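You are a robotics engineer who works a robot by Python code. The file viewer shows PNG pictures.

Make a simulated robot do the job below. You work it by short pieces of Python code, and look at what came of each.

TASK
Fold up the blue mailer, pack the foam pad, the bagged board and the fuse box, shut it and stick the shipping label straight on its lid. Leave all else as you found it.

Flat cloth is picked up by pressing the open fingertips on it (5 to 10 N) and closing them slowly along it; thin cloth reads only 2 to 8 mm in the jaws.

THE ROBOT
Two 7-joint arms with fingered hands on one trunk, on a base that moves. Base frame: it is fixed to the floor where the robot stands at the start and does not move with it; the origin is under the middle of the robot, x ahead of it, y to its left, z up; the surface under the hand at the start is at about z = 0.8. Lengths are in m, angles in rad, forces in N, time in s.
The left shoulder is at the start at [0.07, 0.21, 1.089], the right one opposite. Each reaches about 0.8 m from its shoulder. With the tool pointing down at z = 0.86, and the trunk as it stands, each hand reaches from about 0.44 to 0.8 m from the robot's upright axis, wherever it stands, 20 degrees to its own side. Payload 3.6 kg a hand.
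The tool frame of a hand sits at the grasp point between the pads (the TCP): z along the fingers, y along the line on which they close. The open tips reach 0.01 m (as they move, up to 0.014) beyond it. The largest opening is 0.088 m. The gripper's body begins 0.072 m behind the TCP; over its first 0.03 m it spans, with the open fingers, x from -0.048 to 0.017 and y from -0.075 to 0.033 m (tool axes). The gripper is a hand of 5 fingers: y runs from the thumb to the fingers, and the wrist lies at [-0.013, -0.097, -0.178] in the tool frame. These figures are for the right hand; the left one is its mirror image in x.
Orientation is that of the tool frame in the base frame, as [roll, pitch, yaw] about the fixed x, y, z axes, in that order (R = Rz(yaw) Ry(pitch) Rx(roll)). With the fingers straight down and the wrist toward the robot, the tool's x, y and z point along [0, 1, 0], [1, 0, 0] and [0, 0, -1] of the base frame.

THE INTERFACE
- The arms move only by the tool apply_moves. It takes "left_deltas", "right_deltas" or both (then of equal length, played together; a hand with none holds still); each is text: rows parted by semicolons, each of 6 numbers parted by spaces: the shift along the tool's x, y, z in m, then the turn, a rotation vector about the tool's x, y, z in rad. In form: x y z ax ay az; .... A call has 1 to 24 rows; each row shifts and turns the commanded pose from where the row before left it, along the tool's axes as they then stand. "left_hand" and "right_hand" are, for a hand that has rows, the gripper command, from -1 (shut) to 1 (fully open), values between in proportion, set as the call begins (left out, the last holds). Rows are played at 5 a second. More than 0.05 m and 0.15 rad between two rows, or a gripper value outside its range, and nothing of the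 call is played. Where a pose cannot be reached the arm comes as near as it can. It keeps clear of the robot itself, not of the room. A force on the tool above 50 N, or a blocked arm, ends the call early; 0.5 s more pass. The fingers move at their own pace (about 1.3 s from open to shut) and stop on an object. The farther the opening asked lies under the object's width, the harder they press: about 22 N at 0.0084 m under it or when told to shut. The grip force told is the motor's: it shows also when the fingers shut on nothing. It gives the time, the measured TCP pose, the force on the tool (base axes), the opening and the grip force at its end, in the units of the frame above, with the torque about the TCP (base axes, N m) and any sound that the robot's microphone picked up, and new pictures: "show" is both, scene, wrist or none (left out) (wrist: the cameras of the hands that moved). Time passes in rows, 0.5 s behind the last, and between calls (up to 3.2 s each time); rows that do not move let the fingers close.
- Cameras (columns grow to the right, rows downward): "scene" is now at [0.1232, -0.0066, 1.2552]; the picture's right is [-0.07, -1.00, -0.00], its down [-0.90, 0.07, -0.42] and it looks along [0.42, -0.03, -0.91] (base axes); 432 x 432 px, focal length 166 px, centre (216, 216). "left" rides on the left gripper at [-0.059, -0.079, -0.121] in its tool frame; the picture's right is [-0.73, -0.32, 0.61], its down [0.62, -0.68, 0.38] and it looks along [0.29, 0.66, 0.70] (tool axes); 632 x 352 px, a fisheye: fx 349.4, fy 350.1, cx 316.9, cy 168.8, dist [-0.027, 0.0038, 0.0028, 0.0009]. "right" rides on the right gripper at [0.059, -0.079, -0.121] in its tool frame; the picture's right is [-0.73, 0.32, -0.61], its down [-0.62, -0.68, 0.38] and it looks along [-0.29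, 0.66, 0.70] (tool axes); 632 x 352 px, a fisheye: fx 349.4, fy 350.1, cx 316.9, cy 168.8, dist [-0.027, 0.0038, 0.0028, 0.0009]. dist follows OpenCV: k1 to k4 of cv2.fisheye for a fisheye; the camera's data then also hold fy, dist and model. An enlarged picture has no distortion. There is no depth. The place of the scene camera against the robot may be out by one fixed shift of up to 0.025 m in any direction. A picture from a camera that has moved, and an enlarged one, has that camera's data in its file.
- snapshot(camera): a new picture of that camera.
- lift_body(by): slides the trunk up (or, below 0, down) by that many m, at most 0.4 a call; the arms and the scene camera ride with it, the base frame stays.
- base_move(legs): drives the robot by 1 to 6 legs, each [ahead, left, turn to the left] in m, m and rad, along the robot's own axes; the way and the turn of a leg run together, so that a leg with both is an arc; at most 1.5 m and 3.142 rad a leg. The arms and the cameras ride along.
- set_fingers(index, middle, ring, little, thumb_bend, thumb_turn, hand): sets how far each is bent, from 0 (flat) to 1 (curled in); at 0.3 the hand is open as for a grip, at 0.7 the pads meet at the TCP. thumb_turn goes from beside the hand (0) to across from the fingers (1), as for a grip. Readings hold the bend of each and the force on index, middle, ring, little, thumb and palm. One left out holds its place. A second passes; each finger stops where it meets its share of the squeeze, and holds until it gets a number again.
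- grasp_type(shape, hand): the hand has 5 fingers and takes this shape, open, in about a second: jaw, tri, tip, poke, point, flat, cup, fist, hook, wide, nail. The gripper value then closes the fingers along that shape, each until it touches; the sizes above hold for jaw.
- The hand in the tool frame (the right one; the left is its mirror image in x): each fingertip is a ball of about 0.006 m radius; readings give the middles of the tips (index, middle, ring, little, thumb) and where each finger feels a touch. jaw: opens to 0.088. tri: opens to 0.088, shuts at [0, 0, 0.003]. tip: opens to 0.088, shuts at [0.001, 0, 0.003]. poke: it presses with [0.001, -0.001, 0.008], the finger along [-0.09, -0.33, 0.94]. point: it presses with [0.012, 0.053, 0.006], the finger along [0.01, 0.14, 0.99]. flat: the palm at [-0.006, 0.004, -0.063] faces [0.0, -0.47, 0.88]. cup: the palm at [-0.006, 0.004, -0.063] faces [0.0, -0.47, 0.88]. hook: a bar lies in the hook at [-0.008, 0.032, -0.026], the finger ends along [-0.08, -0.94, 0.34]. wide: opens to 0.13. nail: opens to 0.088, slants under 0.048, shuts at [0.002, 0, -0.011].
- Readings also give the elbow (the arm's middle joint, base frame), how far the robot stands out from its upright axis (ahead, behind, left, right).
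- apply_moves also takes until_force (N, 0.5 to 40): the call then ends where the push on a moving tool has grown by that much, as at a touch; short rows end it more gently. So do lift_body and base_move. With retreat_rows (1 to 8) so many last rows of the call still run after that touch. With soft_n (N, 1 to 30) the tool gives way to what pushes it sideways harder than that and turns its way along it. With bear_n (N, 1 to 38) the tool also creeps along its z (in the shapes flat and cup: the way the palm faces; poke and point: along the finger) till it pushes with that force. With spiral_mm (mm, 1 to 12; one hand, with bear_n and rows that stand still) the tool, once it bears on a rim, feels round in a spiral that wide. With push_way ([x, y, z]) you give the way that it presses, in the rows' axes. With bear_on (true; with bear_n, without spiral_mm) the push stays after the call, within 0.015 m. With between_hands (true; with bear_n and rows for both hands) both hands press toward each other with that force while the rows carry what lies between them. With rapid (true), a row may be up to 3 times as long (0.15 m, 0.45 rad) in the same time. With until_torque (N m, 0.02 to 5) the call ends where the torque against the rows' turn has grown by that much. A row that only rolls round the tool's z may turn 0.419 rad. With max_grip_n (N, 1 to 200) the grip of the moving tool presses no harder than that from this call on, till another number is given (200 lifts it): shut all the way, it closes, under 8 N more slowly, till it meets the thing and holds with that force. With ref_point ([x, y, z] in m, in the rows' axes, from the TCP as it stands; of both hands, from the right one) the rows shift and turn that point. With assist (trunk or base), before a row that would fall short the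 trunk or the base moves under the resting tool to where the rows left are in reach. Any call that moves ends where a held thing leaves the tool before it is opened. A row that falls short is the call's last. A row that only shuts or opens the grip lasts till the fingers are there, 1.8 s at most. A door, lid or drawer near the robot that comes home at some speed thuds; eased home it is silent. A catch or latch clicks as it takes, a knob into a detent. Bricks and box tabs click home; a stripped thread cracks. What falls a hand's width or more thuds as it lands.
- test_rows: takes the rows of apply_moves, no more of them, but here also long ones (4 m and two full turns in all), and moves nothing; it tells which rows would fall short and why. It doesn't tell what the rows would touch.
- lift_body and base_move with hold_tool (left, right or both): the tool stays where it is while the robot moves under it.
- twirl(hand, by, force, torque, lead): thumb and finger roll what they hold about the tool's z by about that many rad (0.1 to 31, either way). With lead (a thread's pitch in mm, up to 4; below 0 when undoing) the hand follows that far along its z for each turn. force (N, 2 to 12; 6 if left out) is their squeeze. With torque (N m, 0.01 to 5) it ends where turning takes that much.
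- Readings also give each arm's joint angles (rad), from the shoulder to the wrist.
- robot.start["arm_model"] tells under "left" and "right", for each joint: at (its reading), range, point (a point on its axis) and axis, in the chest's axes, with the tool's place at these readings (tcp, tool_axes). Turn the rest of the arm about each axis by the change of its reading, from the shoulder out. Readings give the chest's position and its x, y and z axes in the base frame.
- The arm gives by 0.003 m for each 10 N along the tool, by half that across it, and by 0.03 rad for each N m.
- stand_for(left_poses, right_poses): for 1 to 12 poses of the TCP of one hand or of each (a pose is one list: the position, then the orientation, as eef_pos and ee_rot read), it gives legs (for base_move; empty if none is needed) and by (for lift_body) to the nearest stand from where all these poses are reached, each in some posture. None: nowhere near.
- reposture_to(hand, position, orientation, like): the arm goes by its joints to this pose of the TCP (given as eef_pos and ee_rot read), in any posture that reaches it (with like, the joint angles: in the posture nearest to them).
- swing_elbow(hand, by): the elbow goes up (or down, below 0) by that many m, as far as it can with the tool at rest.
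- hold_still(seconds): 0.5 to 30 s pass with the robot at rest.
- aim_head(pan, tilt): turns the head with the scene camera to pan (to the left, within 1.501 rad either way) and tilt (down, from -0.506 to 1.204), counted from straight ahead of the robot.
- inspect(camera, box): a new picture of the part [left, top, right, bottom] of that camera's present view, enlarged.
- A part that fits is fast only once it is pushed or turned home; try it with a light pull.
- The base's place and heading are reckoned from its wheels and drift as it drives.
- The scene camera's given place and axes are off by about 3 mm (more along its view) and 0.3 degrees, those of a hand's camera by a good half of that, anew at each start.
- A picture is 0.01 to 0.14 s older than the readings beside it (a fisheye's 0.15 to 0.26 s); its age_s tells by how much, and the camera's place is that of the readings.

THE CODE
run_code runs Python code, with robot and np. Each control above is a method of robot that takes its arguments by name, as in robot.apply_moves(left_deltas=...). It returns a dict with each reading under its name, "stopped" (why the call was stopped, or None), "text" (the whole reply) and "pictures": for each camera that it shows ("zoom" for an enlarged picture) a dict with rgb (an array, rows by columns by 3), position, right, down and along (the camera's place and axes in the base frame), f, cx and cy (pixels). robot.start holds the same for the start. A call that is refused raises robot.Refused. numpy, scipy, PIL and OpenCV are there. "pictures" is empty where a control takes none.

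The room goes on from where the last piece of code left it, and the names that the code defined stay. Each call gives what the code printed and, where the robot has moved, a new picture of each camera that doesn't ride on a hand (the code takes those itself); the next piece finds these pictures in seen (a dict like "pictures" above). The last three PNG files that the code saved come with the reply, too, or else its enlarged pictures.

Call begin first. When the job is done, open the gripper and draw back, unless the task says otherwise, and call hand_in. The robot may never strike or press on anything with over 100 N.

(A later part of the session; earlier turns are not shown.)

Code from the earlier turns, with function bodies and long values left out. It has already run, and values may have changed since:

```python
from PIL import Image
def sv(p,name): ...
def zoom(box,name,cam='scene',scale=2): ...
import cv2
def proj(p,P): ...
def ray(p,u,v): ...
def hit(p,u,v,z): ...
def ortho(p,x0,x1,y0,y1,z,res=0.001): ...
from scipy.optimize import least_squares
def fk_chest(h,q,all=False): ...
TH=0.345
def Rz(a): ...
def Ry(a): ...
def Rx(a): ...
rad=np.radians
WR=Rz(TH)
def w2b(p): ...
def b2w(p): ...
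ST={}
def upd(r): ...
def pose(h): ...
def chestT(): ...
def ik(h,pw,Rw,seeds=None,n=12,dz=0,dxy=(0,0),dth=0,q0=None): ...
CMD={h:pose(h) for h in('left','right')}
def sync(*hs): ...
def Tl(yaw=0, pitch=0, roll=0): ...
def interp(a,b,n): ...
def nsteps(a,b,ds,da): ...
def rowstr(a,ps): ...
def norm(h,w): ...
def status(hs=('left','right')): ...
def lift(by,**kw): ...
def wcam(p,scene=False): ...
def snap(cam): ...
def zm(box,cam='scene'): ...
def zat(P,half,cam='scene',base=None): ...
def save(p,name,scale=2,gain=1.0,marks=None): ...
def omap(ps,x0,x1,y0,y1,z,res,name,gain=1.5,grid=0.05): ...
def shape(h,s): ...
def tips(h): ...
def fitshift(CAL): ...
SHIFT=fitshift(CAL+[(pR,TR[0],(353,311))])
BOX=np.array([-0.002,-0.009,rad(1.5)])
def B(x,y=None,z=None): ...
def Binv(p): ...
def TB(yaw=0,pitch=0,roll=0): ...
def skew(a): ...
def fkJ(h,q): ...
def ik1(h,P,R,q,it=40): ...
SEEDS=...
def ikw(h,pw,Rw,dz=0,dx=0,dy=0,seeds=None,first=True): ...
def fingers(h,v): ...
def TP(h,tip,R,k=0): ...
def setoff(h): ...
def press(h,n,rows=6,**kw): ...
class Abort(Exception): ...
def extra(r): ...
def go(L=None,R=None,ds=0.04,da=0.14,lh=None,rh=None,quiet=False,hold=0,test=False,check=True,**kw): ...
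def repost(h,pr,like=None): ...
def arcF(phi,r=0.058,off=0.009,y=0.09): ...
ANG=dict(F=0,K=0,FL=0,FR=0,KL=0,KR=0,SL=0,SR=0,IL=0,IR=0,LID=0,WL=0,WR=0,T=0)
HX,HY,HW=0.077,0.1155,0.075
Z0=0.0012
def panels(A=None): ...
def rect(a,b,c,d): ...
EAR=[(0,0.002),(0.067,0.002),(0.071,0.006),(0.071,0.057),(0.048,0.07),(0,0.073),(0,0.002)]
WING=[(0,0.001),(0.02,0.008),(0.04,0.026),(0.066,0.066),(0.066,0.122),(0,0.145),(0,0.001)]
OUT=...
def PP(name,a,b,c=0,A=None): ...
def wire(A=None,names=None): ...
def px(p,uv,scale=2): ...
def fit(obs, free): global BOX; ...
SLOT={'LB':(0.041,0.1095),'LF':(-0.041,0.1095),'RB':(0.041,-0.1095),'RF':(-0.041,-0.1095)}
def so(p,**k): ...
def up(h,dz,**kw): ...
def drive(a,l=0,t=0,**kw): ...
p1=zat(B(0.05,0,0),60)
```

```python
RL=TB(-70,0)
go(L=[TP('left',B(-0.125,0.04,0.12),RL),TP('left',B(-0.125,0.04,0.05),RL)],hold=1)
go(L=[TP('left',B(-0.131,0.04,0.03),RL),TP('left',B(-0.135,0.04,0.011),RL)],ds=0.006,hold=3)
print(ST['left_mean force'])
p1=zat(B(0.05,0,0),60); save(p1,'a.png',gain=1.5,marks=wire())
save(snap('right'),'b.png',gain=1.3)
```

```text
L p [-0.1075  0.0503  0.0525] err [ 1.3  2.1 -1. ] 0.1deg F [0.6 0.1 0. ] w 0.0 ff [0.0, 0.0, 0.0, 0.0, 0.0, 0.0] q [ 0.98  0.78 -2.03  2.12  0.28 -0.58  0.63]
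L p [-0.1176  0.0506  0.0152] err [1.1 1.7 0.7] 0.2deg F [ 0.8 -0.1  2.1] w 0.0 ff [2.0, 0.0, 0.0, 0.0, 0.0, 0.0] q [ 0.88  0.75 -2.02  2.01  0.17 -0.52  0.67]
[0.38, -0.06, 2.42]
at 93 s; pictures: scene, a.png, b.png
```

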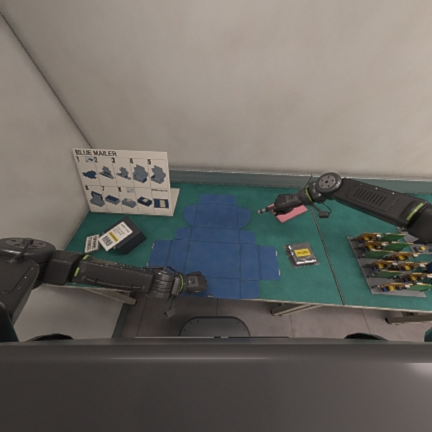

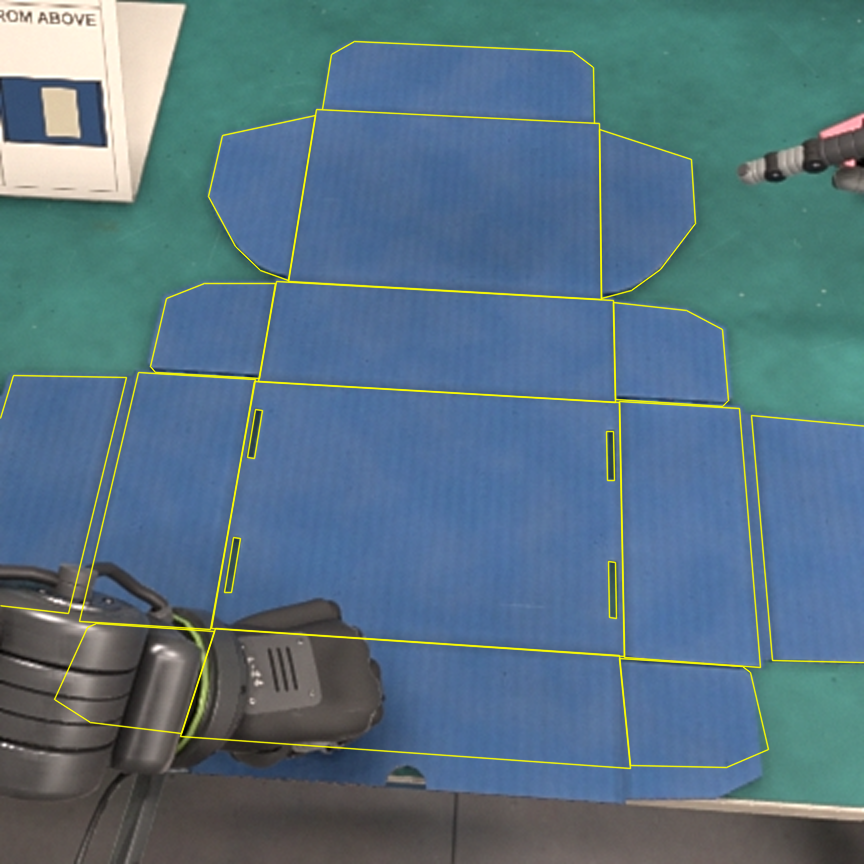

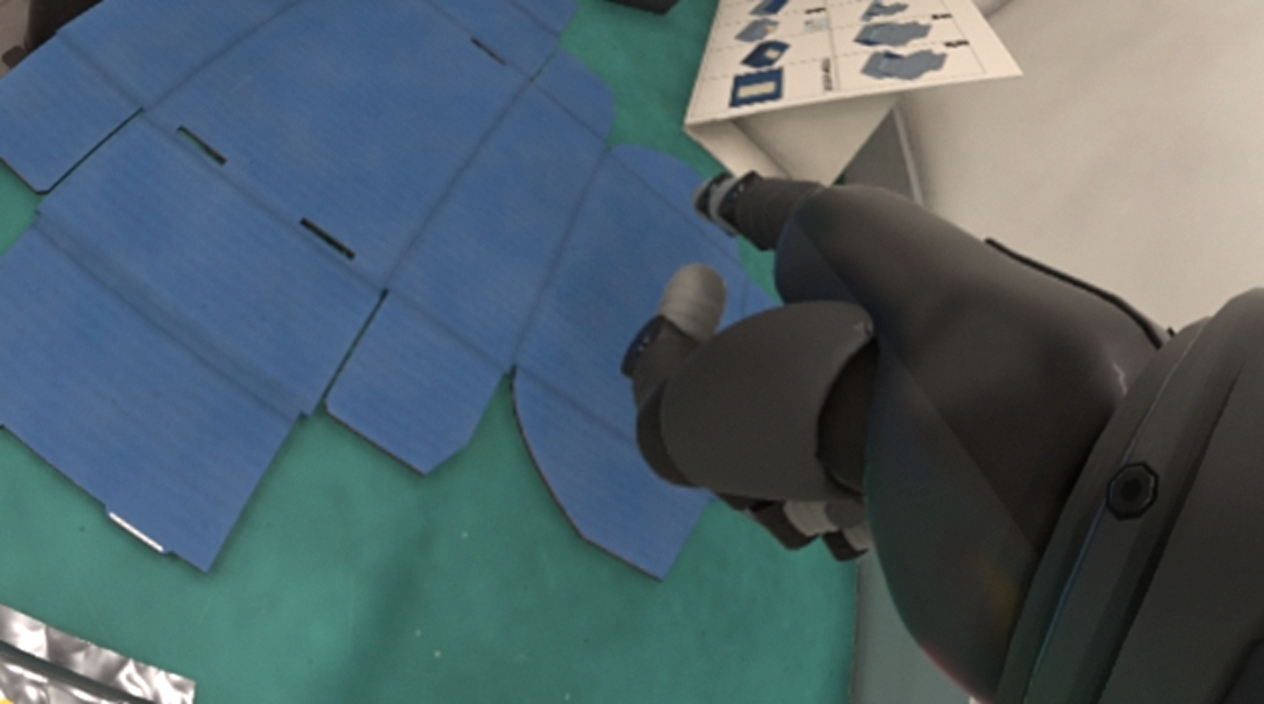

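```python
go(L=[TP('left',B(-0.125,0.04,0.06),RL),TP('left',B(-0.13,0.1,0.1),RL)],ds=0.02)
shape('right','jaw'); fingers('left',[0.05,1,1,1,0.9,0.6]); upd(robot.hold_still(seconds=2.5)); setoff('left'); setoff('right')
p1=zat(B(0.0,0,0),55); save(p1,'a.png',gain=1.5,marks=wire())
RL=TB(-50,0); RH=TB(90,0)
go(L=[TP('left',B(-0.17,0.05,0.08),RL),TP('left',B(-0.17,0.04,0.012),RL)],R=[(B(0.005,0,0.1),RH),(B(0.005,0,0.02),RH)],test=True)
```

```text
L p [-0.1069  0.1126  0.1048] err [2.5 4.2 1.3] 0.1deg F [ 0.2  0.7 -0.4] w 0.0 ff [0.0, 0.0, 0.1, 0.0, 0.0, 0.0] q [ 1.23  1.03 -2.18  2.31  0.42 -0.49  0.5 ]
left tips [[-0.0071, 0.0493, 0.0014], [0.0077, -0.0058, -0.0479], [0.0211, -0.0078, -0.053], [0.0312, -0.0084, -0.0561], [-0.0293, 0.0213, -0.0198]] [0.29, 1.0, 1.0, 1.0, 0.95, 0.7]
right tips [[0.0054, 0.0504, 0.0024], [-0.0086, 0.0494, 0.0033], [-0.0231, 0.0509, -0.0003], [-0.0361, 0.048, -0.0163], [-0.0004, -0.0502, 0.001]] [0.31, 0.3, 0.3, 0.3, 0.35, 0.97]
TEST every row is in reach
at 101 s; pictures: scene, a.png
```

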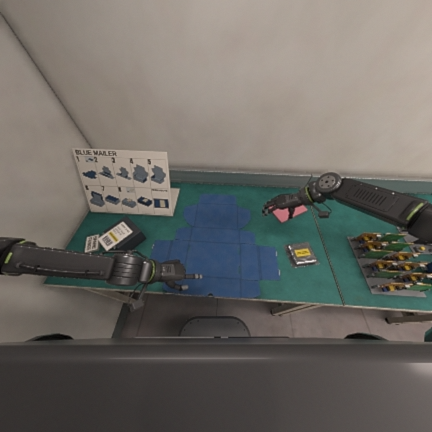

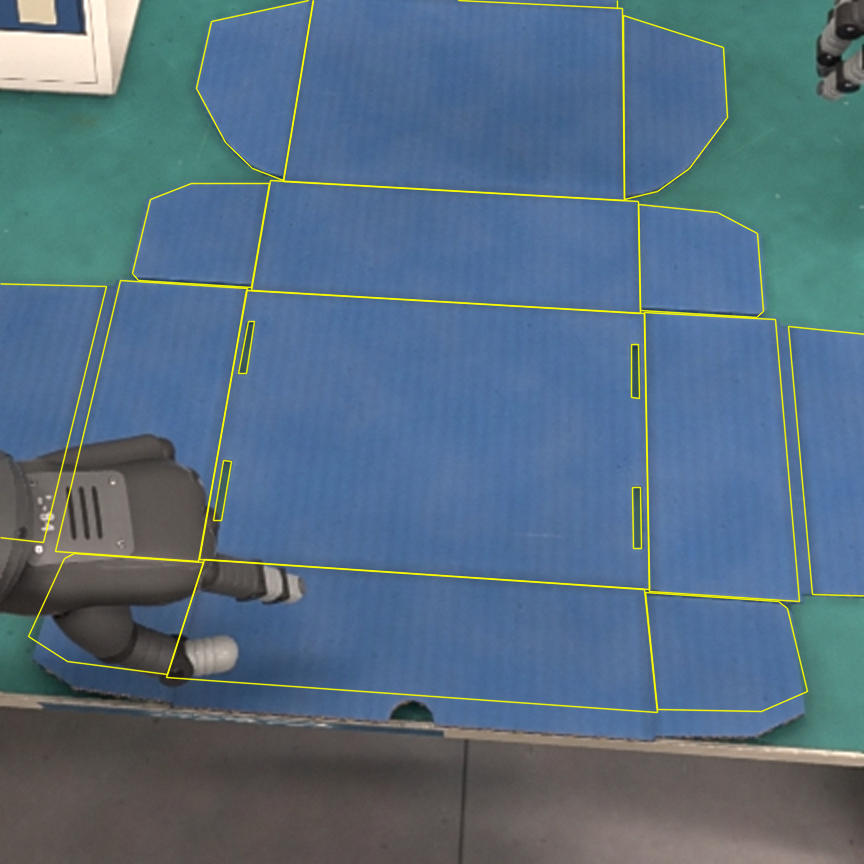

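```python
fit([(p1,(657,738),'F',0.075,-0.113),(p1,(805,713),'FR',0.071,0.057)],['F'])
def waitf(h,v=None,tmax=8):
    last=None
    for i in range(tmax):
        upd(robot.hold_still(seconds=1.0)); b=np.array(ST[h+'_bend'])
        if last is not None and np.abs(b-last).max()<0.015: break
        last=b
    setoff(h)
waitf('left')
go(L=[TP('left',B(-0.175,0.05,0.08),RL),TP('left',B(-0.175,0.04,0.012),RL)],R=[(B(0.005,0,0.1),RH),(B(0.005,0,0.025),RH)],hold=1)
go(R=(B(0.005,0,0.0),RH),until_force=3,ds=0.01)
press('right',18,rows=8); print(tips('right'))
p1=zat(B(-0.05,0,0),50); save(p1,'a.png',gain=1.5,marks=wire()+list(tips('left')))
save(snap('left'),'b.png',gain=1.4)
```

```text
BOX [ 0.0116 -0.0015] -4.1 {'F': np.float64(15.9)} res mm [-2.5 -0.  -1.9 -1.5]
left tips [[-0.0095, 0.0761, -0.0163], [0.0077, -0.0058, -0.0479], [0.0211, -0.0078, -0.053], [0.0312, -0.0084, -0.0561], [-0.0293, 0.0213, -0.0198]] [0.05, 1.0, 1.0, 1.0, 0.95, 0.7]
L p [-0.1971  0.119  -0.005 ] err [-0.1  0.8 -0.7] 0.2deg F [ 0.4 -0.4  0.3] w 0.0434 ff [0.1, 0.0, 0.0, 0.1, 0.0, 0.0] q [ 0.48  0.98 -1.91  2.11 -0.46 -0.68  1.17]
R p [ 0.0176 -0.0025  0.0212] err [ 1.  -0.6 -3.8] 0.2deg F [ 0.   0.1 -0.6] w 0.0801 ff [0.0, 0.1, 0.0, 0.0, 0.0, 0.1] q [ 1.07  0.46 -1.93  1.52  1.39 -0.4  -0.46]
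  >> stopped in row 3 (right hand): the force on the tool changed by as much as was asked; the commanded pose now lies on the row's line, as far along as the tool got
R p [ 0.0187 -0.0017  0.0115] err [ 2.1  0.1 11.5] 0.2deg F [ 0.3 -0.3  0. ] w 0.0801 ff [0.1, 0.4, 0.1, 0.0, 0.0, 0.0] q [ 1.04  0.44 -1.92  1.5   1.4  -0.39 -0.49]
R p [ 0.0167 -0.0011  0.0105] err [0. 0. 0.] 0.0deg F [ 0.9 -5.7 20.1] w 0.0778 ff [0.0, 16.7, 0.0, 0.0, 4.1, 0.0] q [ 1.03  0.45 -1.91  1.48  1.44 -0.37 -0.55]
[[ 0.0151  0.0496  0.0095]
 [ 0.029   0.0476  0.0087]
 [ 0.0436  0.0479  0.0124]
 [ 0.0562  0.0436  0.0283]
 [ 0.0135 -0.0499  0.0078]]
at 113 s; pictures: scene, a.png, b.png
```

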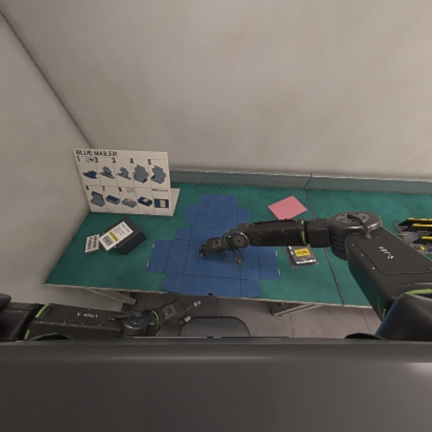

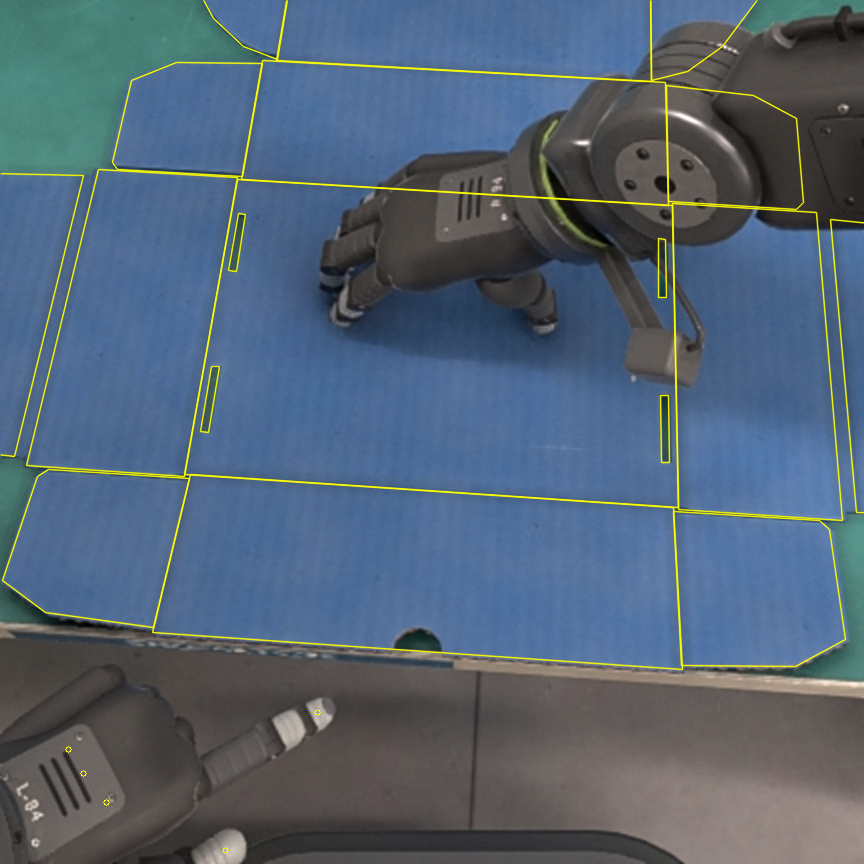

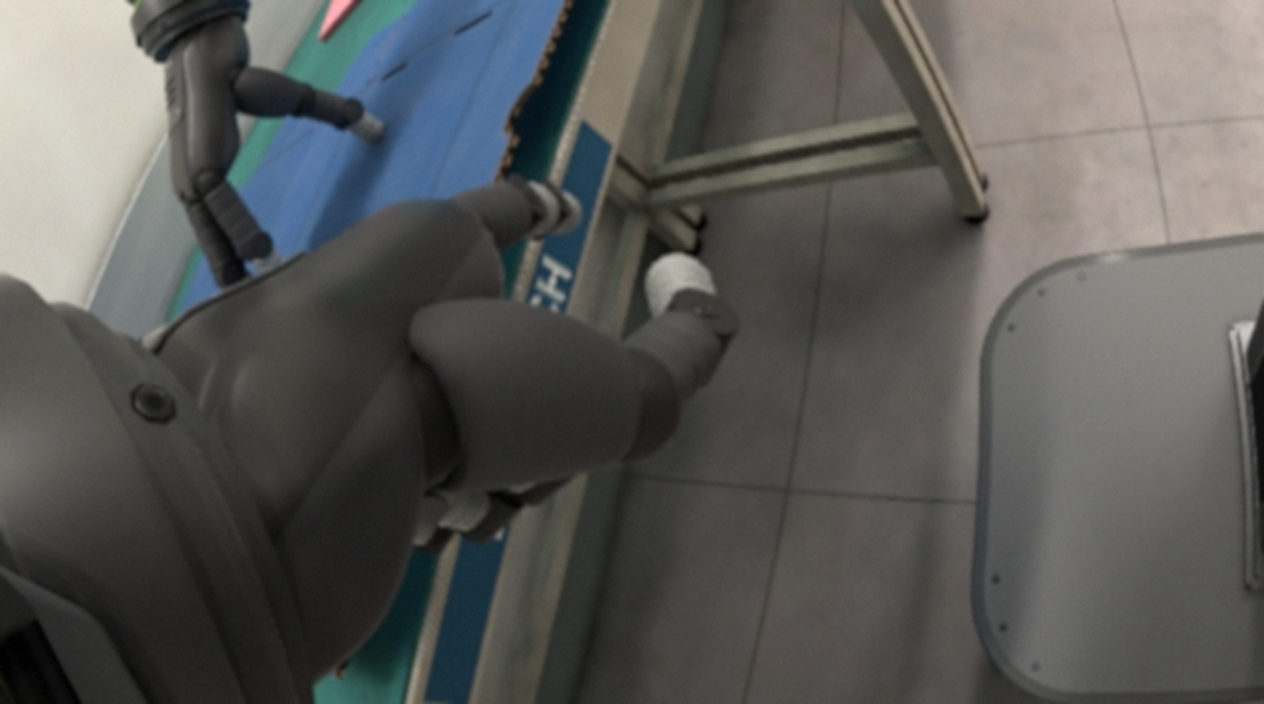

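```python
for yw in(-25,-32,-38):
    RL=TB(yw,0)
    go(L=[TP('left',B(-0.17,0.04,0.012),RL),TP('left',B(-0.145,0.04,0.012),RL)]+[TP('left',arcF(p,y=0.04),RL) for p in range(30,131,20)],test=True)
```

```text
TEST every row is in reach
TEST every row is in reach
TEST every row is in reach
at 116 s; pictures: scene
```

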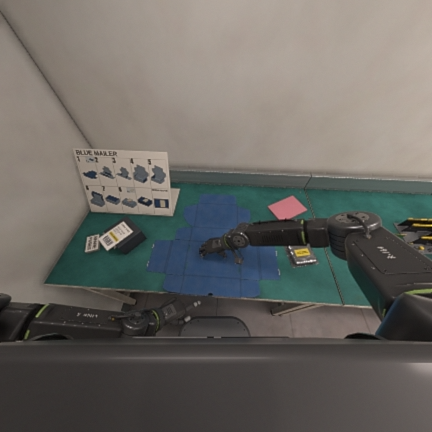

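```python
RL=TB(-22,0)
go(L=[TP('left',B(-0.17,0.03,0.012),RL),TP('left',B(-0.143,0.03,0.012),RL)],ds=0.015)
for ph in (30,50,70,90,105):
    go(L=[TP('left',arcF(ph-8,y=0.03),RL),TP('left',arcF(ph,y=0.03),RL)],hold=3,quiet=True)
    print(ph,(WR.T@ST['left_mean force']).round(2),Binv(tips('left')[0]),ST['right_finger forces'])
p1=zat(B(-0.05,0,0),50); save(p1,'a.png',gain=1.5,marks=wire({'F':105})+list(tips('left')))
go(L=[TP('left',B(-0.16,0.03,0.06),RL)],ds=0.015,hold=4)
p2=zat(B(-0.05,0,0),50); save(p2,'b.png',gain=1.5)
```

```text
L p [-0.1943  0.081  -0.0047] err [-1.2  0.3 -0.4] 0.2deg F [-0.4  0.5 -1.5] w 0.0461 ff [1.2, 0.0, 0.0, 0.1, 0.1, 0.0] q [ 0.25  0.8  -1.73  2.1  -0.54 -1.12  1.45]
30 [-1.4  -0.1  -1.88] [-0.1253  0.0334  0.0261] [0.0, 13.2, 0.0, 0.1, 4.7, 0.0]
50 [-2.72  0.45 -4.5 ] [-0.118   0.0339  0.0379] [0.0, 14.7, 0.0, 0.0, 3.7, 0.1]
70 [-4.16  0.26 -3.64] [-0.1041  0.0332  0.0514] [0.0, 14.5, 0.1, 0.1, 3.7, 0.0]
90 [-3.91  0.82 -1.84] [-0.0821  0.0318  0.0602] [0.1, 14.7, 0.0, 0.1, 3.6, 0.0]
105 [-3.64  0.27 -1.21] [-0.0663  0.0322  0.0633] [0.0, 14.1, 0.1, 0.1, 3.5, 0.0]
L p [-0.2114  0.0846  0.0439] err [-1.5  2.7  0.2] 0.2deg F [ 0.6  0.2 -0.4] w 0.0528 ff [0.1, 0.0, 0.0, 0.1, 0.0, 0.0] q [ 0.24  0.85 -1.76  2.29 -0.54 -1.24  1.38]
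at 130 s; pictures: scene, a.png, b.png
```

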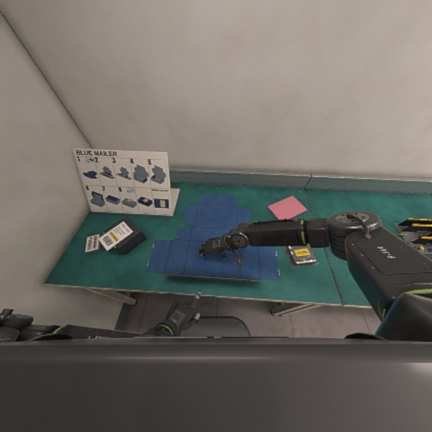

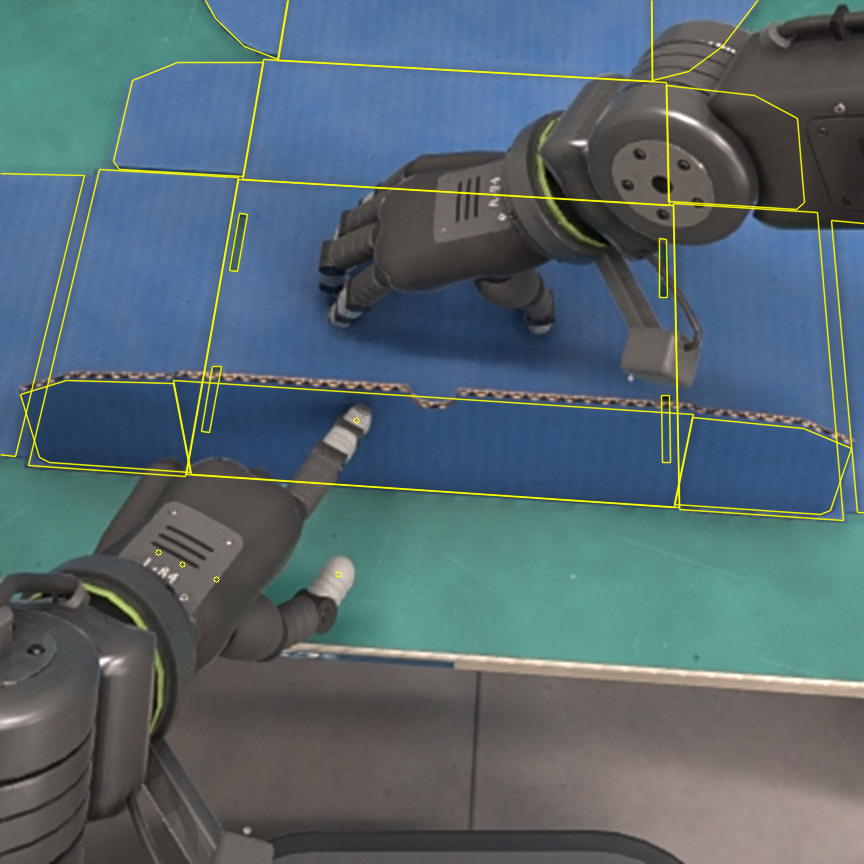

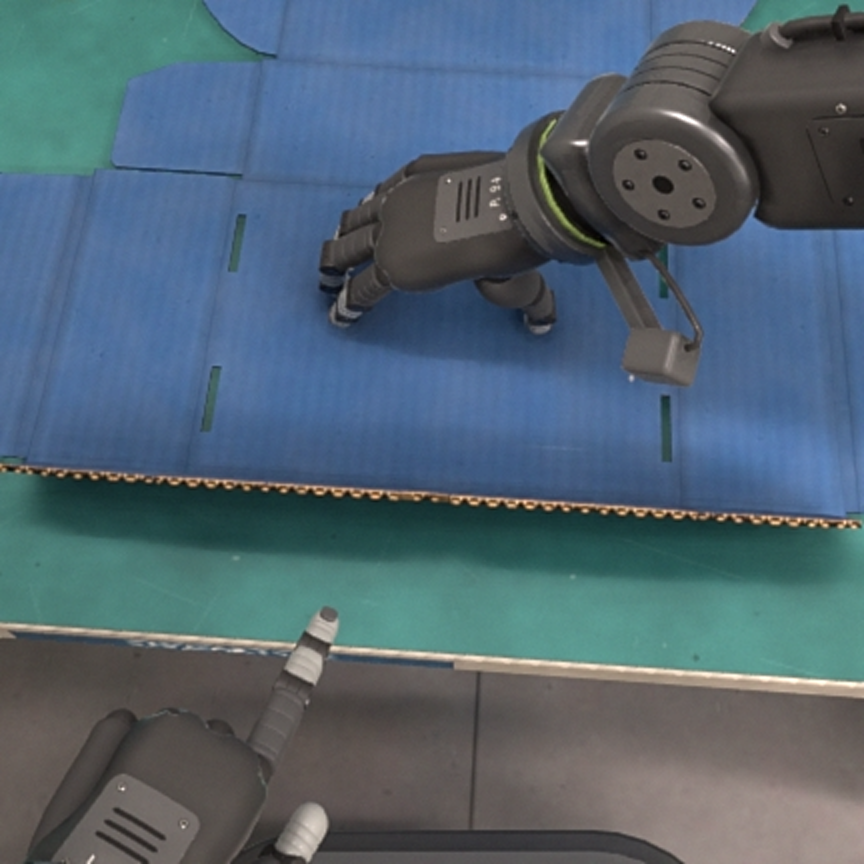

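```python
ANG['F']=72
MCP=np.array([[0.006,0.021,-0.066],[-0.009,0.027,-0.068],[-0.023,0.020,-0.071],[-0.037,0.009,-0.073]]); FLEN=[0.077,0.082,0.080,0.070]
def arcpts(a,b,L,side,n=7):
    c=np.linalg.norm(b-a); d=(b-a)/c; s=side-d*(side@d); s/=np.linalg.norm(s)
    if c>=L*0.999: return [a+(b-a)*t for t in np.linspace(0,1,n)]
    from scipy.optimize import brentq
    al=brentq(lambda x:np.sin(x)/x-c/L,1e-4,np.pi-1e-3); r=L/2/al; m=(a+b)/2
    return [m+d*r*np.sin(t)+s*r*(np.cos(t)-np.cos(al)) for t in np.linspace(-al,al,n)]
def handmodel(h,ft=None):
    ft=np.array(ST[h+'_fingertips'] if ft is None else ft,float).copy(); mir=np.array([-1,1,1]) if h=='left' else np.ones(3); ft=ft*mir
    S=[('wrist',(-0.013,-0.097,-0.178),0.05),('wrist',(-0.013,-0.07,-0.142),0.04),('cam',(0.064,-0.088,-0.131),0.021),('cam',(0.035,-0.08,-0.14),0.012)]
    for x in(-0.032,-0.014,0.004):
        for y,z in((0.01,-0.078),(-0.012,-0.095),(-0.035,-0.112)): S.append(('palm',(x,y,z),0.016))
    for i,nm in enumerate(['index','middle','ring','little']):
        d=ft[i]-MCP[i]; side=np.array([0,d[2],-d[1]])
        for k,p in enumerate(arcpts(MCP[i],ft[i],FLEN[i],side)): S.append((nm+('tip' if k==6 else ''),p,0.007 if k>3 else 0.008))
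    tb=np.array([0.004,-0.028,-0.09])
    for k,p in enumerate(arcpts(tb,ft[4],0.098,np.array([0.3,-1,0.3]),8)): S.append(('thumb'+('tip' if k==7 else ''),p,0.013 if k<3 else 0.0085))
    return [s[0] for s in S],np.array([s[1] for s in S])*mir,np.array([s[2] for s in S])
def handW(h,pr=None,ft=None):
    n,P,r=handmodel(h,ft); p,R=pr or pose(h); return n,p+P@R.T,r
def clear(h,pr,A=None,ft=None,thr=0.01,skip=(),show=True,tag=''):
    n,P,r=handW(h,pr,ft); Pb=Binv(P); fr=panels(A); res={}
    for k in OUT:
        if k in skip: continue
        o,u,v,nn=fr[k]; poly=(np.array(OUT[k][:-1])*1000).astype(np.float32)
        for i in range(len(P)):
            d=Pb[i]-o; c=d@nn
            if abs(c)>r[i]+thr: continue
            e=max(0,-cv2.pointPolygonTest(poly,(float(d@u*1000),float(d@v*1000)),True))/1000
            g=np.hypot(e,c)-r[i]-0.0012
            if g<thr and g<res.get((k,n[i]),9): res[(k,n[i])]=g
    for i in range(len(P)):
        g=P[i,2]-r[i]
        if g<thr and g<res.get(('table',n[i]),9): res[('table',n[i])]=g
    if show: print(tag,h[0],' '.join('%s/%s:%d'%(a,b,round(g*1000)) for (a,b),g in sorted(res.items(),key=lambda x:x[1])))
    return res
def drawhand(p,name,hs=('left','right'),gain=1.5):
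    save(p,name,gain=gain); a=np.array(Image.open(name))
    for h in hs:
        n,P,r=handW(h)
        for Q,rr in zip(P,r):
            uv=(proj(p,Q)+0.5)*2; cv2.circle(a,tuple(uv.round().astype(int).tolist()),int(2*p['f']*rr/((Q-p['position'])@p['along'])),(255,255,0),1)
    Image.fromarray(a).save(name)
drawhand(p2,'a.png')
p=zat(B(0.01,0,0.07),110,cam='left'); drawhand(p,'b.png',hs=('right',))
```

```text
at 132 s; pictures: a.png, b.png
```

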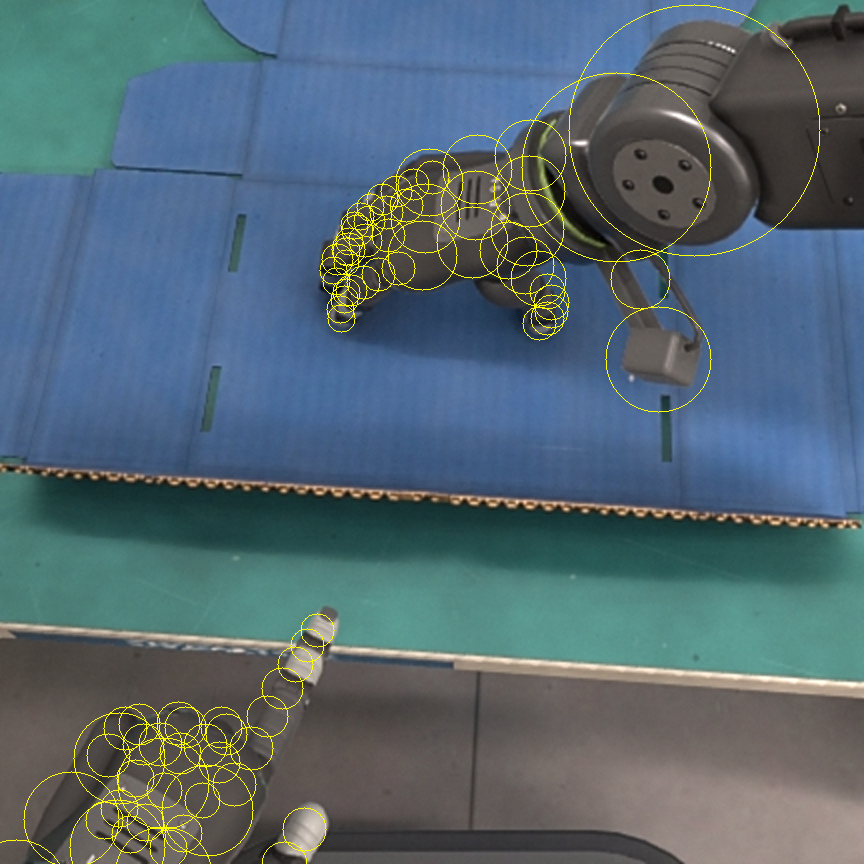

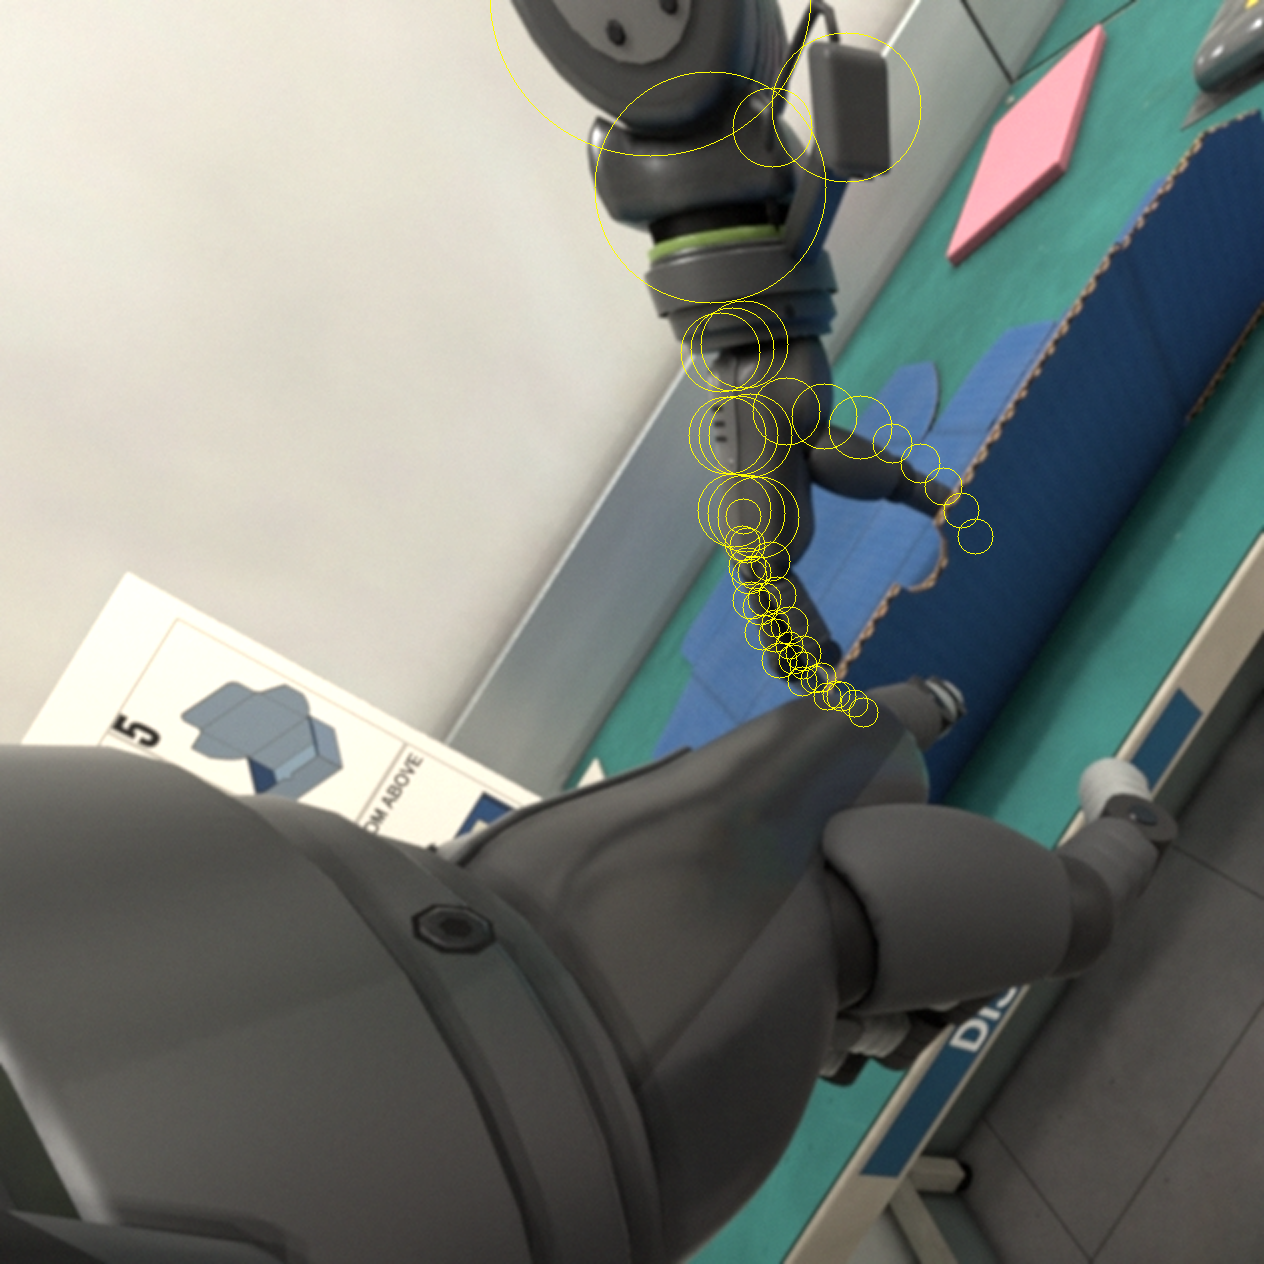

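```python
MCP=np.array([[0.007,0.021,-0.060],[-0.009,0.026,-0.063],[-0.023,0.019,-0.066],[-0.037,0.009,-0.068]]); FLEN=[0.072,0.079,0.076,0.066]
def handmodel(h,ft=None):
    ft=np.array(ST[h+'_fingertips'] if ft is None else ft,float).copy(); mir=np.array([-1,1,1]) if h=='left' else np.ones(3); ft=ft*mir
    S=[('wrist',(-0.013,-0.097,-0.178),0.048),('wrist',(-0.013,-0.07,-0.142),0.04),('wrist',(-0.013,-0.047,-0.114),0.033),('cam',(0.063,-0.086,-0.129),0.022),('cam',(0.035,-0.07,-0.13),0.012)]
    for x in(-0.032,-0.014,0.004):
        for y,z in((0.008,-0.07),(-0.01,-0.086),(-0.028,-0.10)): S.append(('palm',(x,y,z),0.016))
    for i,nm in enumerate(['index','middle','ring','little']):
        d=ft[i]-MCP[i]; side=np.array([0,d[2],-d[1]])
        for k,p in enumerate(arcpts(MCP[i],ft[i],FLEN[i],side)): S.append((nm+('tip' if k==6 else ''),p,0.007 if k>3 else 0.008))
    tb=np.array([0.004,-0.022,-0.074])
    for k,p in enumerate(arcpts(tb,ft[4],0.082,np.array([0.3,-1,0.5]),8)): S.append(('thumb'+('tip' if k==7 else ''),p,0.013 if k<3 else 0.0085))
    return [s[0] for s in S],np.array([s[1] for s in S])*mir,np.array([s[2] for s in S])
up('right',0.09,ds=0.025)
go(R=([0.13,-0.28,0.09],TB(100,0)),L=(B(-0.19,0.1,0.12),TB(-10,10)))
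shape('left','jaw'); shape('right','point'); fingers('right',[0.05,1,1,1,1,1]); waitf('right')
RG_=TB(0,18); g=PP('F',0.045,0.05)
for dz in (0.06,0,0.1): go(L=[(g+[-0.02*(dz==0.06),0,dz],RG_)],test=True)
RR=TB(105,-3)
go(R=[TP('right',B(0.175,-0.19,0.03),RR),TP('right',B(0.165,-0.10,0.03),RR)],test=True)
def arcK(phi,r=0.09,off=0.012,y=-0.10):
    a=rad(phi); return B(0.077+r*np.cos(a)+off*np.sin(a), y, 0.001+r*np.sin(a)-off*np.cos(a))
for ph in (25,45,65,90,110,128): clear('right',TP('right',arcK(ph),RR),{'K':ph},tag=ph)
```

```text
R p [ 0.0158 -0.0009  0.0957] err [-0.9  0.2 -4.8] 1.3deg F [0.1 0.3 0.3] w 0.0802 ff [0.1, 0.1, 0.0, 0.0, 0.0, 0.1] q [ 1.19  0.55 -1.89  1.76  1.27 -0.52 -0.24]
L p [-0.169   0.1123  0.119 ] err [ 1.7  0.4 -1. ] 0.1deg F [ 0.3  0.3 -0.1] w 0.0529 ff [0.0, 0.0, 0.0, 0.0, 0.0, 0.1] q [-0.01  0.98 -1.46  2.51 -0.72 -1.32  1.38]
R p [ 0.1293 -0.2807  0.0947] err [-0.7 -0.7  4.7] 1.4deg F [-0.8 -0.4  0.2] w 0.0802 ff [0.1, 0.0, 0.0, 0.0, 0.0, 0.0] q [ 1.1   0.8  -1.57  1.04  2.14 -1.12 -1.72]
right tips [[0.0088, 0.0777, -0.017], [-0.0078, -0.0063, -0.0477], [-0.0215, -0.0076, -0.0535], [-0.0307, -0.0074, -0.0559], [0.0088, 0.0294, -0.029]] [0.03, 1.0, 1.0, 1.0, 1.0, 0.94]
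TEST every row is in reach
TEST every row is in reach
TEST every row is in reach
TEST right hand would fall short: row 2, 3 (row 2: the arm is stretched; short by 0.009 m and 0.0 rad; the last pose is in reach with the trunk moved by -0.05 m; with assist the robot looks for a place from which the rows are in reach)
25 r WR/middle:-7 WR/little:-6 WR/littletip:-6 WR/index:-6 WR/thumbtip:-5 WR/ring:-5 WR/ringtip:-4 LID/index:-3 WR/palm:-2 WR/middletip:-2 WR/thumb:-1 LID/indextip:4 WR/indextip:5
45 r WR/palm:-17 WR/middle:-8 WR/index:-8 WR/ring:-2 LID/index:-1 WR/thumbtip:1 WR/thumb:4 LID/indextip:4 WR/indextip:5 WR/middletip:6 WR/little:8
65 r WR/palm:-9 WR/index:-3 LID/index:2 LID/indextip:4 WR/indextip:5 WR/thumbtip:7 WR/wrist:8 WR/thumb:10
90 r LID/indextip:4 WR/indextip:5 WR/index:6 LID/index:6
110 r LID/indextip:4 WR/indextip:5
128 r LID/indextip:4 WR/indextip:5
at 144 s; pictures: scene
```

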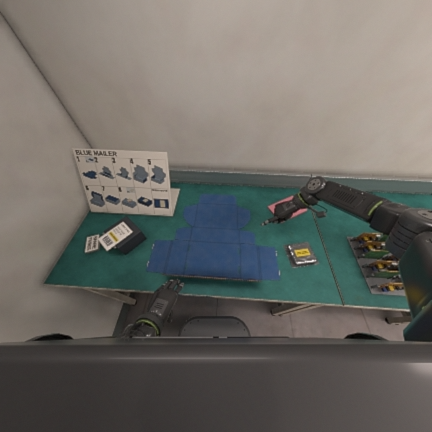

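```python
for yw,pt in [(90,15),(105,15),(105,30),(120,20)]:
    print('--',yw,pt)
    for ph in (20,35,50,70,90): clear('right',TP('right',arcK(ph,r=0.085,off=0.009,y=-0.10),TB(yw,pt)),{'K':ph},tag=ph,thr=0.004)
def reach(h,prs,**k): return ''.join('#' if ikw2(h,p,R,**k) else '.' for p,R in prs)
def ikw2(h,pw,Rw,dz=0,dx=0,dy=0,dth=0,seeds=None,first=True):
    c,C=chestT(); c=c+WR@np.array([dx,dy,dz]); C=Rz(dth)@C; P=C.T@(w2b(pw)-c); R=C.T@WR@Rw; out=[]
    for s in (seeds if seeds is not None else [ST[h+'_joint angles']]+SEEDS[:2]+SEEDS[4:5]):
        o=ik1(h,P,R,np.array(s,float))
        if o is not None:
            out.append((o[0],b2w(o[1]@C.T+c)))
            if first: break
    return out
PR=[TP('right',arcK(ph,r=0.085,off=0.009),TB(105,pt)) for ph,pt in((20,15),(50,30),(90,30))]+[TP('right',arcK(ph,r=0.065,y=-0.03),TB(125,10)) for ph in(60,90,128)]
PL=[(g+[0,0,z],RG_) for z in(0,0.1)]+[(B(x,0,0.01),TB(-90,0)) for x in(0.01,-0.04)]
for dz in(0,-0.06,-0.12):
    for dth in(0,0.25,0.4): print(dz,dth,reach('right',PR,dz=dz,dth=dth),reach('left',PL,dz=dz,dth=dth))
```

```text
-- 90 15
20 r WR/little:-8 WR/ring:-6 WR/index:-6 WR/middle:-3 WR/palm:-3 LID/index:-3 LID/indextip:1 WR/indextip:2
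35 r WR/middle:-8 WR/index:-7 WR/palm:-5 WR/ring:-4 LID/index:-2 LID/indextip:1 WR/indextip:2 WR/little:4
50 r WR/index:-8 WR/middle:-5 LID/index:-1 WR/palm:1 LID/indextip:1 WR/indextip:2
70 r WR/index:-6 LID/index:0 LID/indextip:1 WR/indextip:2 KR/thumb:3
90 r WR/index:1 LID/indextip:1 KR/thumb:2 WR/indextip:2 LID/index:2
-- 105 15
20 r WR/palm:-16 WR/middle:-8 WR/little:-7 WR/index:-7 WR/ring:-7 LID/index:-2 LID/indextip:1 WR/indextip:2
35 r WR/palm:-10 WR/index:-9 WR/middle:-6 LID/index:-1 LID/indextip:1 WR/ring:2 WR/indextip:2
50 r WR/index:-5 WR/palm:-2 LID/index:0 LID/indextip:1 WR/indextip:2
70 r LID/indextip:1 WR/index:1 WR/indextip:2 LID/index:2
90 r LID/indextip:1 WR/indextip:2
-- 105 30
20 r table/thumb:-13 table/middle:-10 table/ring:-7 WR/index:-5 table/little:-2 WR/middle:-1 table/middletip:-1 table/thumbtip:-1 LID/index:1 WR/palm:1 LID/indextip:1 WR/indextip:2 table/ringtip:4
35 r WR/index:-2 LID/indextip:1 LID/index:1 WR/indextip:2
50 r WR/index:1 LID/indextip:1 WR/indextip:2 LID/index:3
70 r LID/indextip:1 WR/indextip:2 WR/index:3 LID/index:4
90 r LID/indextip:1 WR/indextip:2
-- 120 20
20 r WR/palm:-16 WR/index:-9 WR/middle:-8 WR/ring:-3 LID/index:-1 table/thumb:1 LID/indextip:1 table/middle:2 WR/indextip:2
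35 r WR/palm:-3 WR/index:-3 LID/index:0 LID/indextip:1 WR/indextip:2
50 r LID/indextip:1 WR/index:1 LID/index:2 WR/indextip:2
70 r LID/indextip:1 WR/indextip:2
90 r LID/indextip:1 WR/indextip:2
0 0 .....# ####
0 0.25 ..#.## ####
0 0.4 ..#### ####
-0.06 0 ..#.## #.##
-0.06 0.25 #.#### #.##
-0.06 0.4 #.#### ####
-0.12 0 ..#.## ..##
-0.12 0.25 ###### #.##
-0.12 0.4 ###### #.##
at 144 s; pictures: none, as the robot has not moved
```

```python
SH0=SHIFT.copy()
def drive(a,l=0,t=0,**kw):
    global SHIFT
    r=upd(robot.base_move(legs=[[a,l,t]],**kw)); extra(r); upd(robot.hold_still(seconds=0.5)); sync()
    hd=ST['robot x, y, heading'][2]-TH; SHIFT=Rz(hd)@SH0
    print('robot',b2w(np.r_[ST['robot x, y, heading'][:2],0.8]),round(hd,3)); return r
go(R=([0.05,-0.36,0.2],TB(85,10)),L=([-0.12,0.1,0.2],TB(-30,10)))
drive(0,0,0.33); lift(-0.08); status()
p1=zat(B(0.05,0,0),65); save(p1,'a.png',gain=1.5,marks=wire())
```

```text
TEST left hand would fall short: row 1, 2, 3, 4 (row 1: joint 4 at its end (1 is at the shoulder); short by 0.023 m and 0.087 rad; the last pose is in reach with the trunk moved by -0.4 m; with assist the robot looks for a place from which the rows are in reach)
Traceback (most recent call last):
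  File "code34", line 8, in <module>
    go(R=([0.05,-0.36,0.2],TB(85,10)),L=([-0.12,0.1,0.2],TB(-30,10)))
    ~~^^^^^^^^^^^^^^^^^^^^^^^^^^^^^^^^^^^^^^^^^^^^^^^^^^^^^^^^^^^^^^^
  File "code20", line 21, in go
    if 'short' in txt: print('TEST',txt); raise Abort('would fall short')
                                          ^^^^^^^^^^^^^^^^^^^^^^^^^^^^^^^
Abort: would fall short
at 146 s; pictures: scene
```

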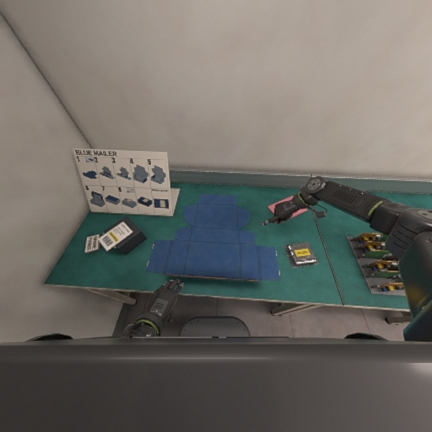

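```python
go(R=([0.08,-0.3,0.14],TB(90,10)),L=([-0.12,0.04,0.135],TB(-15,10)))
drive(0,0,0.33,hold_tool='both'); lift(-0.08,hold_tool='both'); status()
p1=zat(B(0.05,0,0),65); save(p1,'a.png',gain=1.5,marks=wire())
```

```text
L p [-0.1196  0.0409  0.1345] err [ 0.4  0.9 -0.5] 0.3deg F [-1.  -0.3 -0.5] w 0.0808 ff [0.0, 0.0, 0.1, 0.0, 0.1, 0.1] q [-0.08  0.64 -1.16  2.45 -0.49 -1.33  0.96]
R p [ 0.0814 -0.2984  0.1413] err [1.4 1.6 1.3] 1.7deg F [ 0.5 -1.   0.2] w 0.0339 ff [0.1, 0.0, 0.0, 0.1, 0.1, 0.0] q [ 1.04  1.11 -1.49  1.4   2.29 -1.   -1.63]
robot [-0.3817 -0.0022  0.    ] 0.346
  >> left hand out of reach, approached as far as the arm can: row 1
L p [-0.1209  0.0454  0.1346] err [0. 0. 0.] 0.0deg F [-0.3  0.9 -0.4] w 0.0808 ff [0.1, 0.0, 0.0, 0.1, 0.0, 0.1] q [ 0.04  0.38 -1.16  2.45 -0.25 -1.41  0.55]
R p [ 0.0855 -0.2896  0.1417] err [0. 0. 0.] 0.0deg F [0.7 0.1 0.1] w 0.0339 ff [0.0, 0.1, 0.0, 0.0, 0.0, 0.0] q [ 0.8   1.67 -1.41  1.68  2.59 -0.89 -1.81]
at 156 s; pictures: scene, a.png
```

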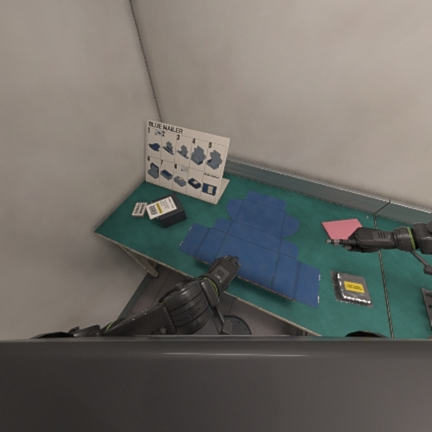

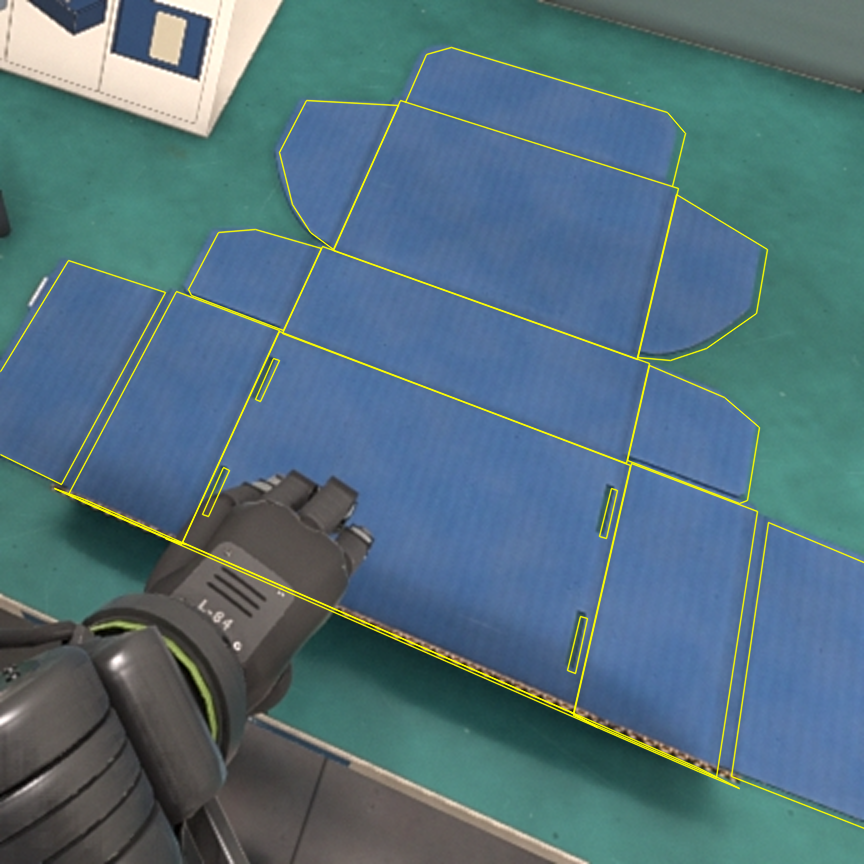

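```python
def autobox(p,rng=0.012,use=('LB','LF','RB','RF')):
    obs=[]
    for n in use:
        sx,sy=SLOT[n]; a=np.arange(-0.016-rng-0.004,0.016+rng+0.004,0.0005); b_=np.arange(-rng-0.003,rng+0.003,0.0005)
        X,Y=np.meshgrid(sx+a,sy+b_,indexing='ij'); P=B(np.stack([X,Y,np.full_like(X,0.0015)],-1))
        uv=proj(p,P).astype(np.float32); o=cv2.remap(p['rgb'].astype(np.uint8),uv[...,0],uv[...,1],cv2.INTER_LINEAR).astype(float)
        m=((o[...,2]-o[...,1])<0.5*np.median(o[...,2]-o[...,1])).astype(np.uint8)
        k,lab,st,ce=cv2.connectedComponentsWithStats(m)
        for i in range(1,k):
            w,hh=st[i,2]*0.5,st[i,3]*0.5
            if 27<hh<37 and 2<w<9:
                Q=B(sx+a[0]+(st[i,1]+st[i,3]/2-0.5)*0.0005,sy+b_[0]+ce[i,0]*0.0005,0.0015); obs.append((p,(proj(p,Q)+0.5)*2-0.5,'base',sx,sy)); break
    print('slots found',len(obs))
    if len(obs)>=2: fit(obs,['box'])
    return len(obs)
autobox(p1)
RG_=TB(0,18); g=PP('F',0.042,0.0)
ua=panels()['F'][1]@Rz(BOX[2]).T
go(L=[(g+ua*0.07,RG_),(g,RG_),(g+[0,0,0.12],RG_)],test=True)
go(L=[(g+ua*0.07,RG_),(g,RG_),(g+[0.02,0,0.12],TB(0,28))],test=True)
clear('left',(g,RG_))
```

```text
slots found 3
BOX [0.0126 0.0008] -3.5 {} res mm [ 0.1  0.  -0.1 -0.3 -0.   0.3]
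TEST left hand would fall short: row 8 (row 8: the arm would meet the robot's body; short by 0.017 m and 0.0 rad; the last pose is in reach with the trunk moved by 0.05 m; with assist the robot looks for a place from which the rows are in reach)
TEST every row is in reach
 l
at 158 s; pictures: scene
```

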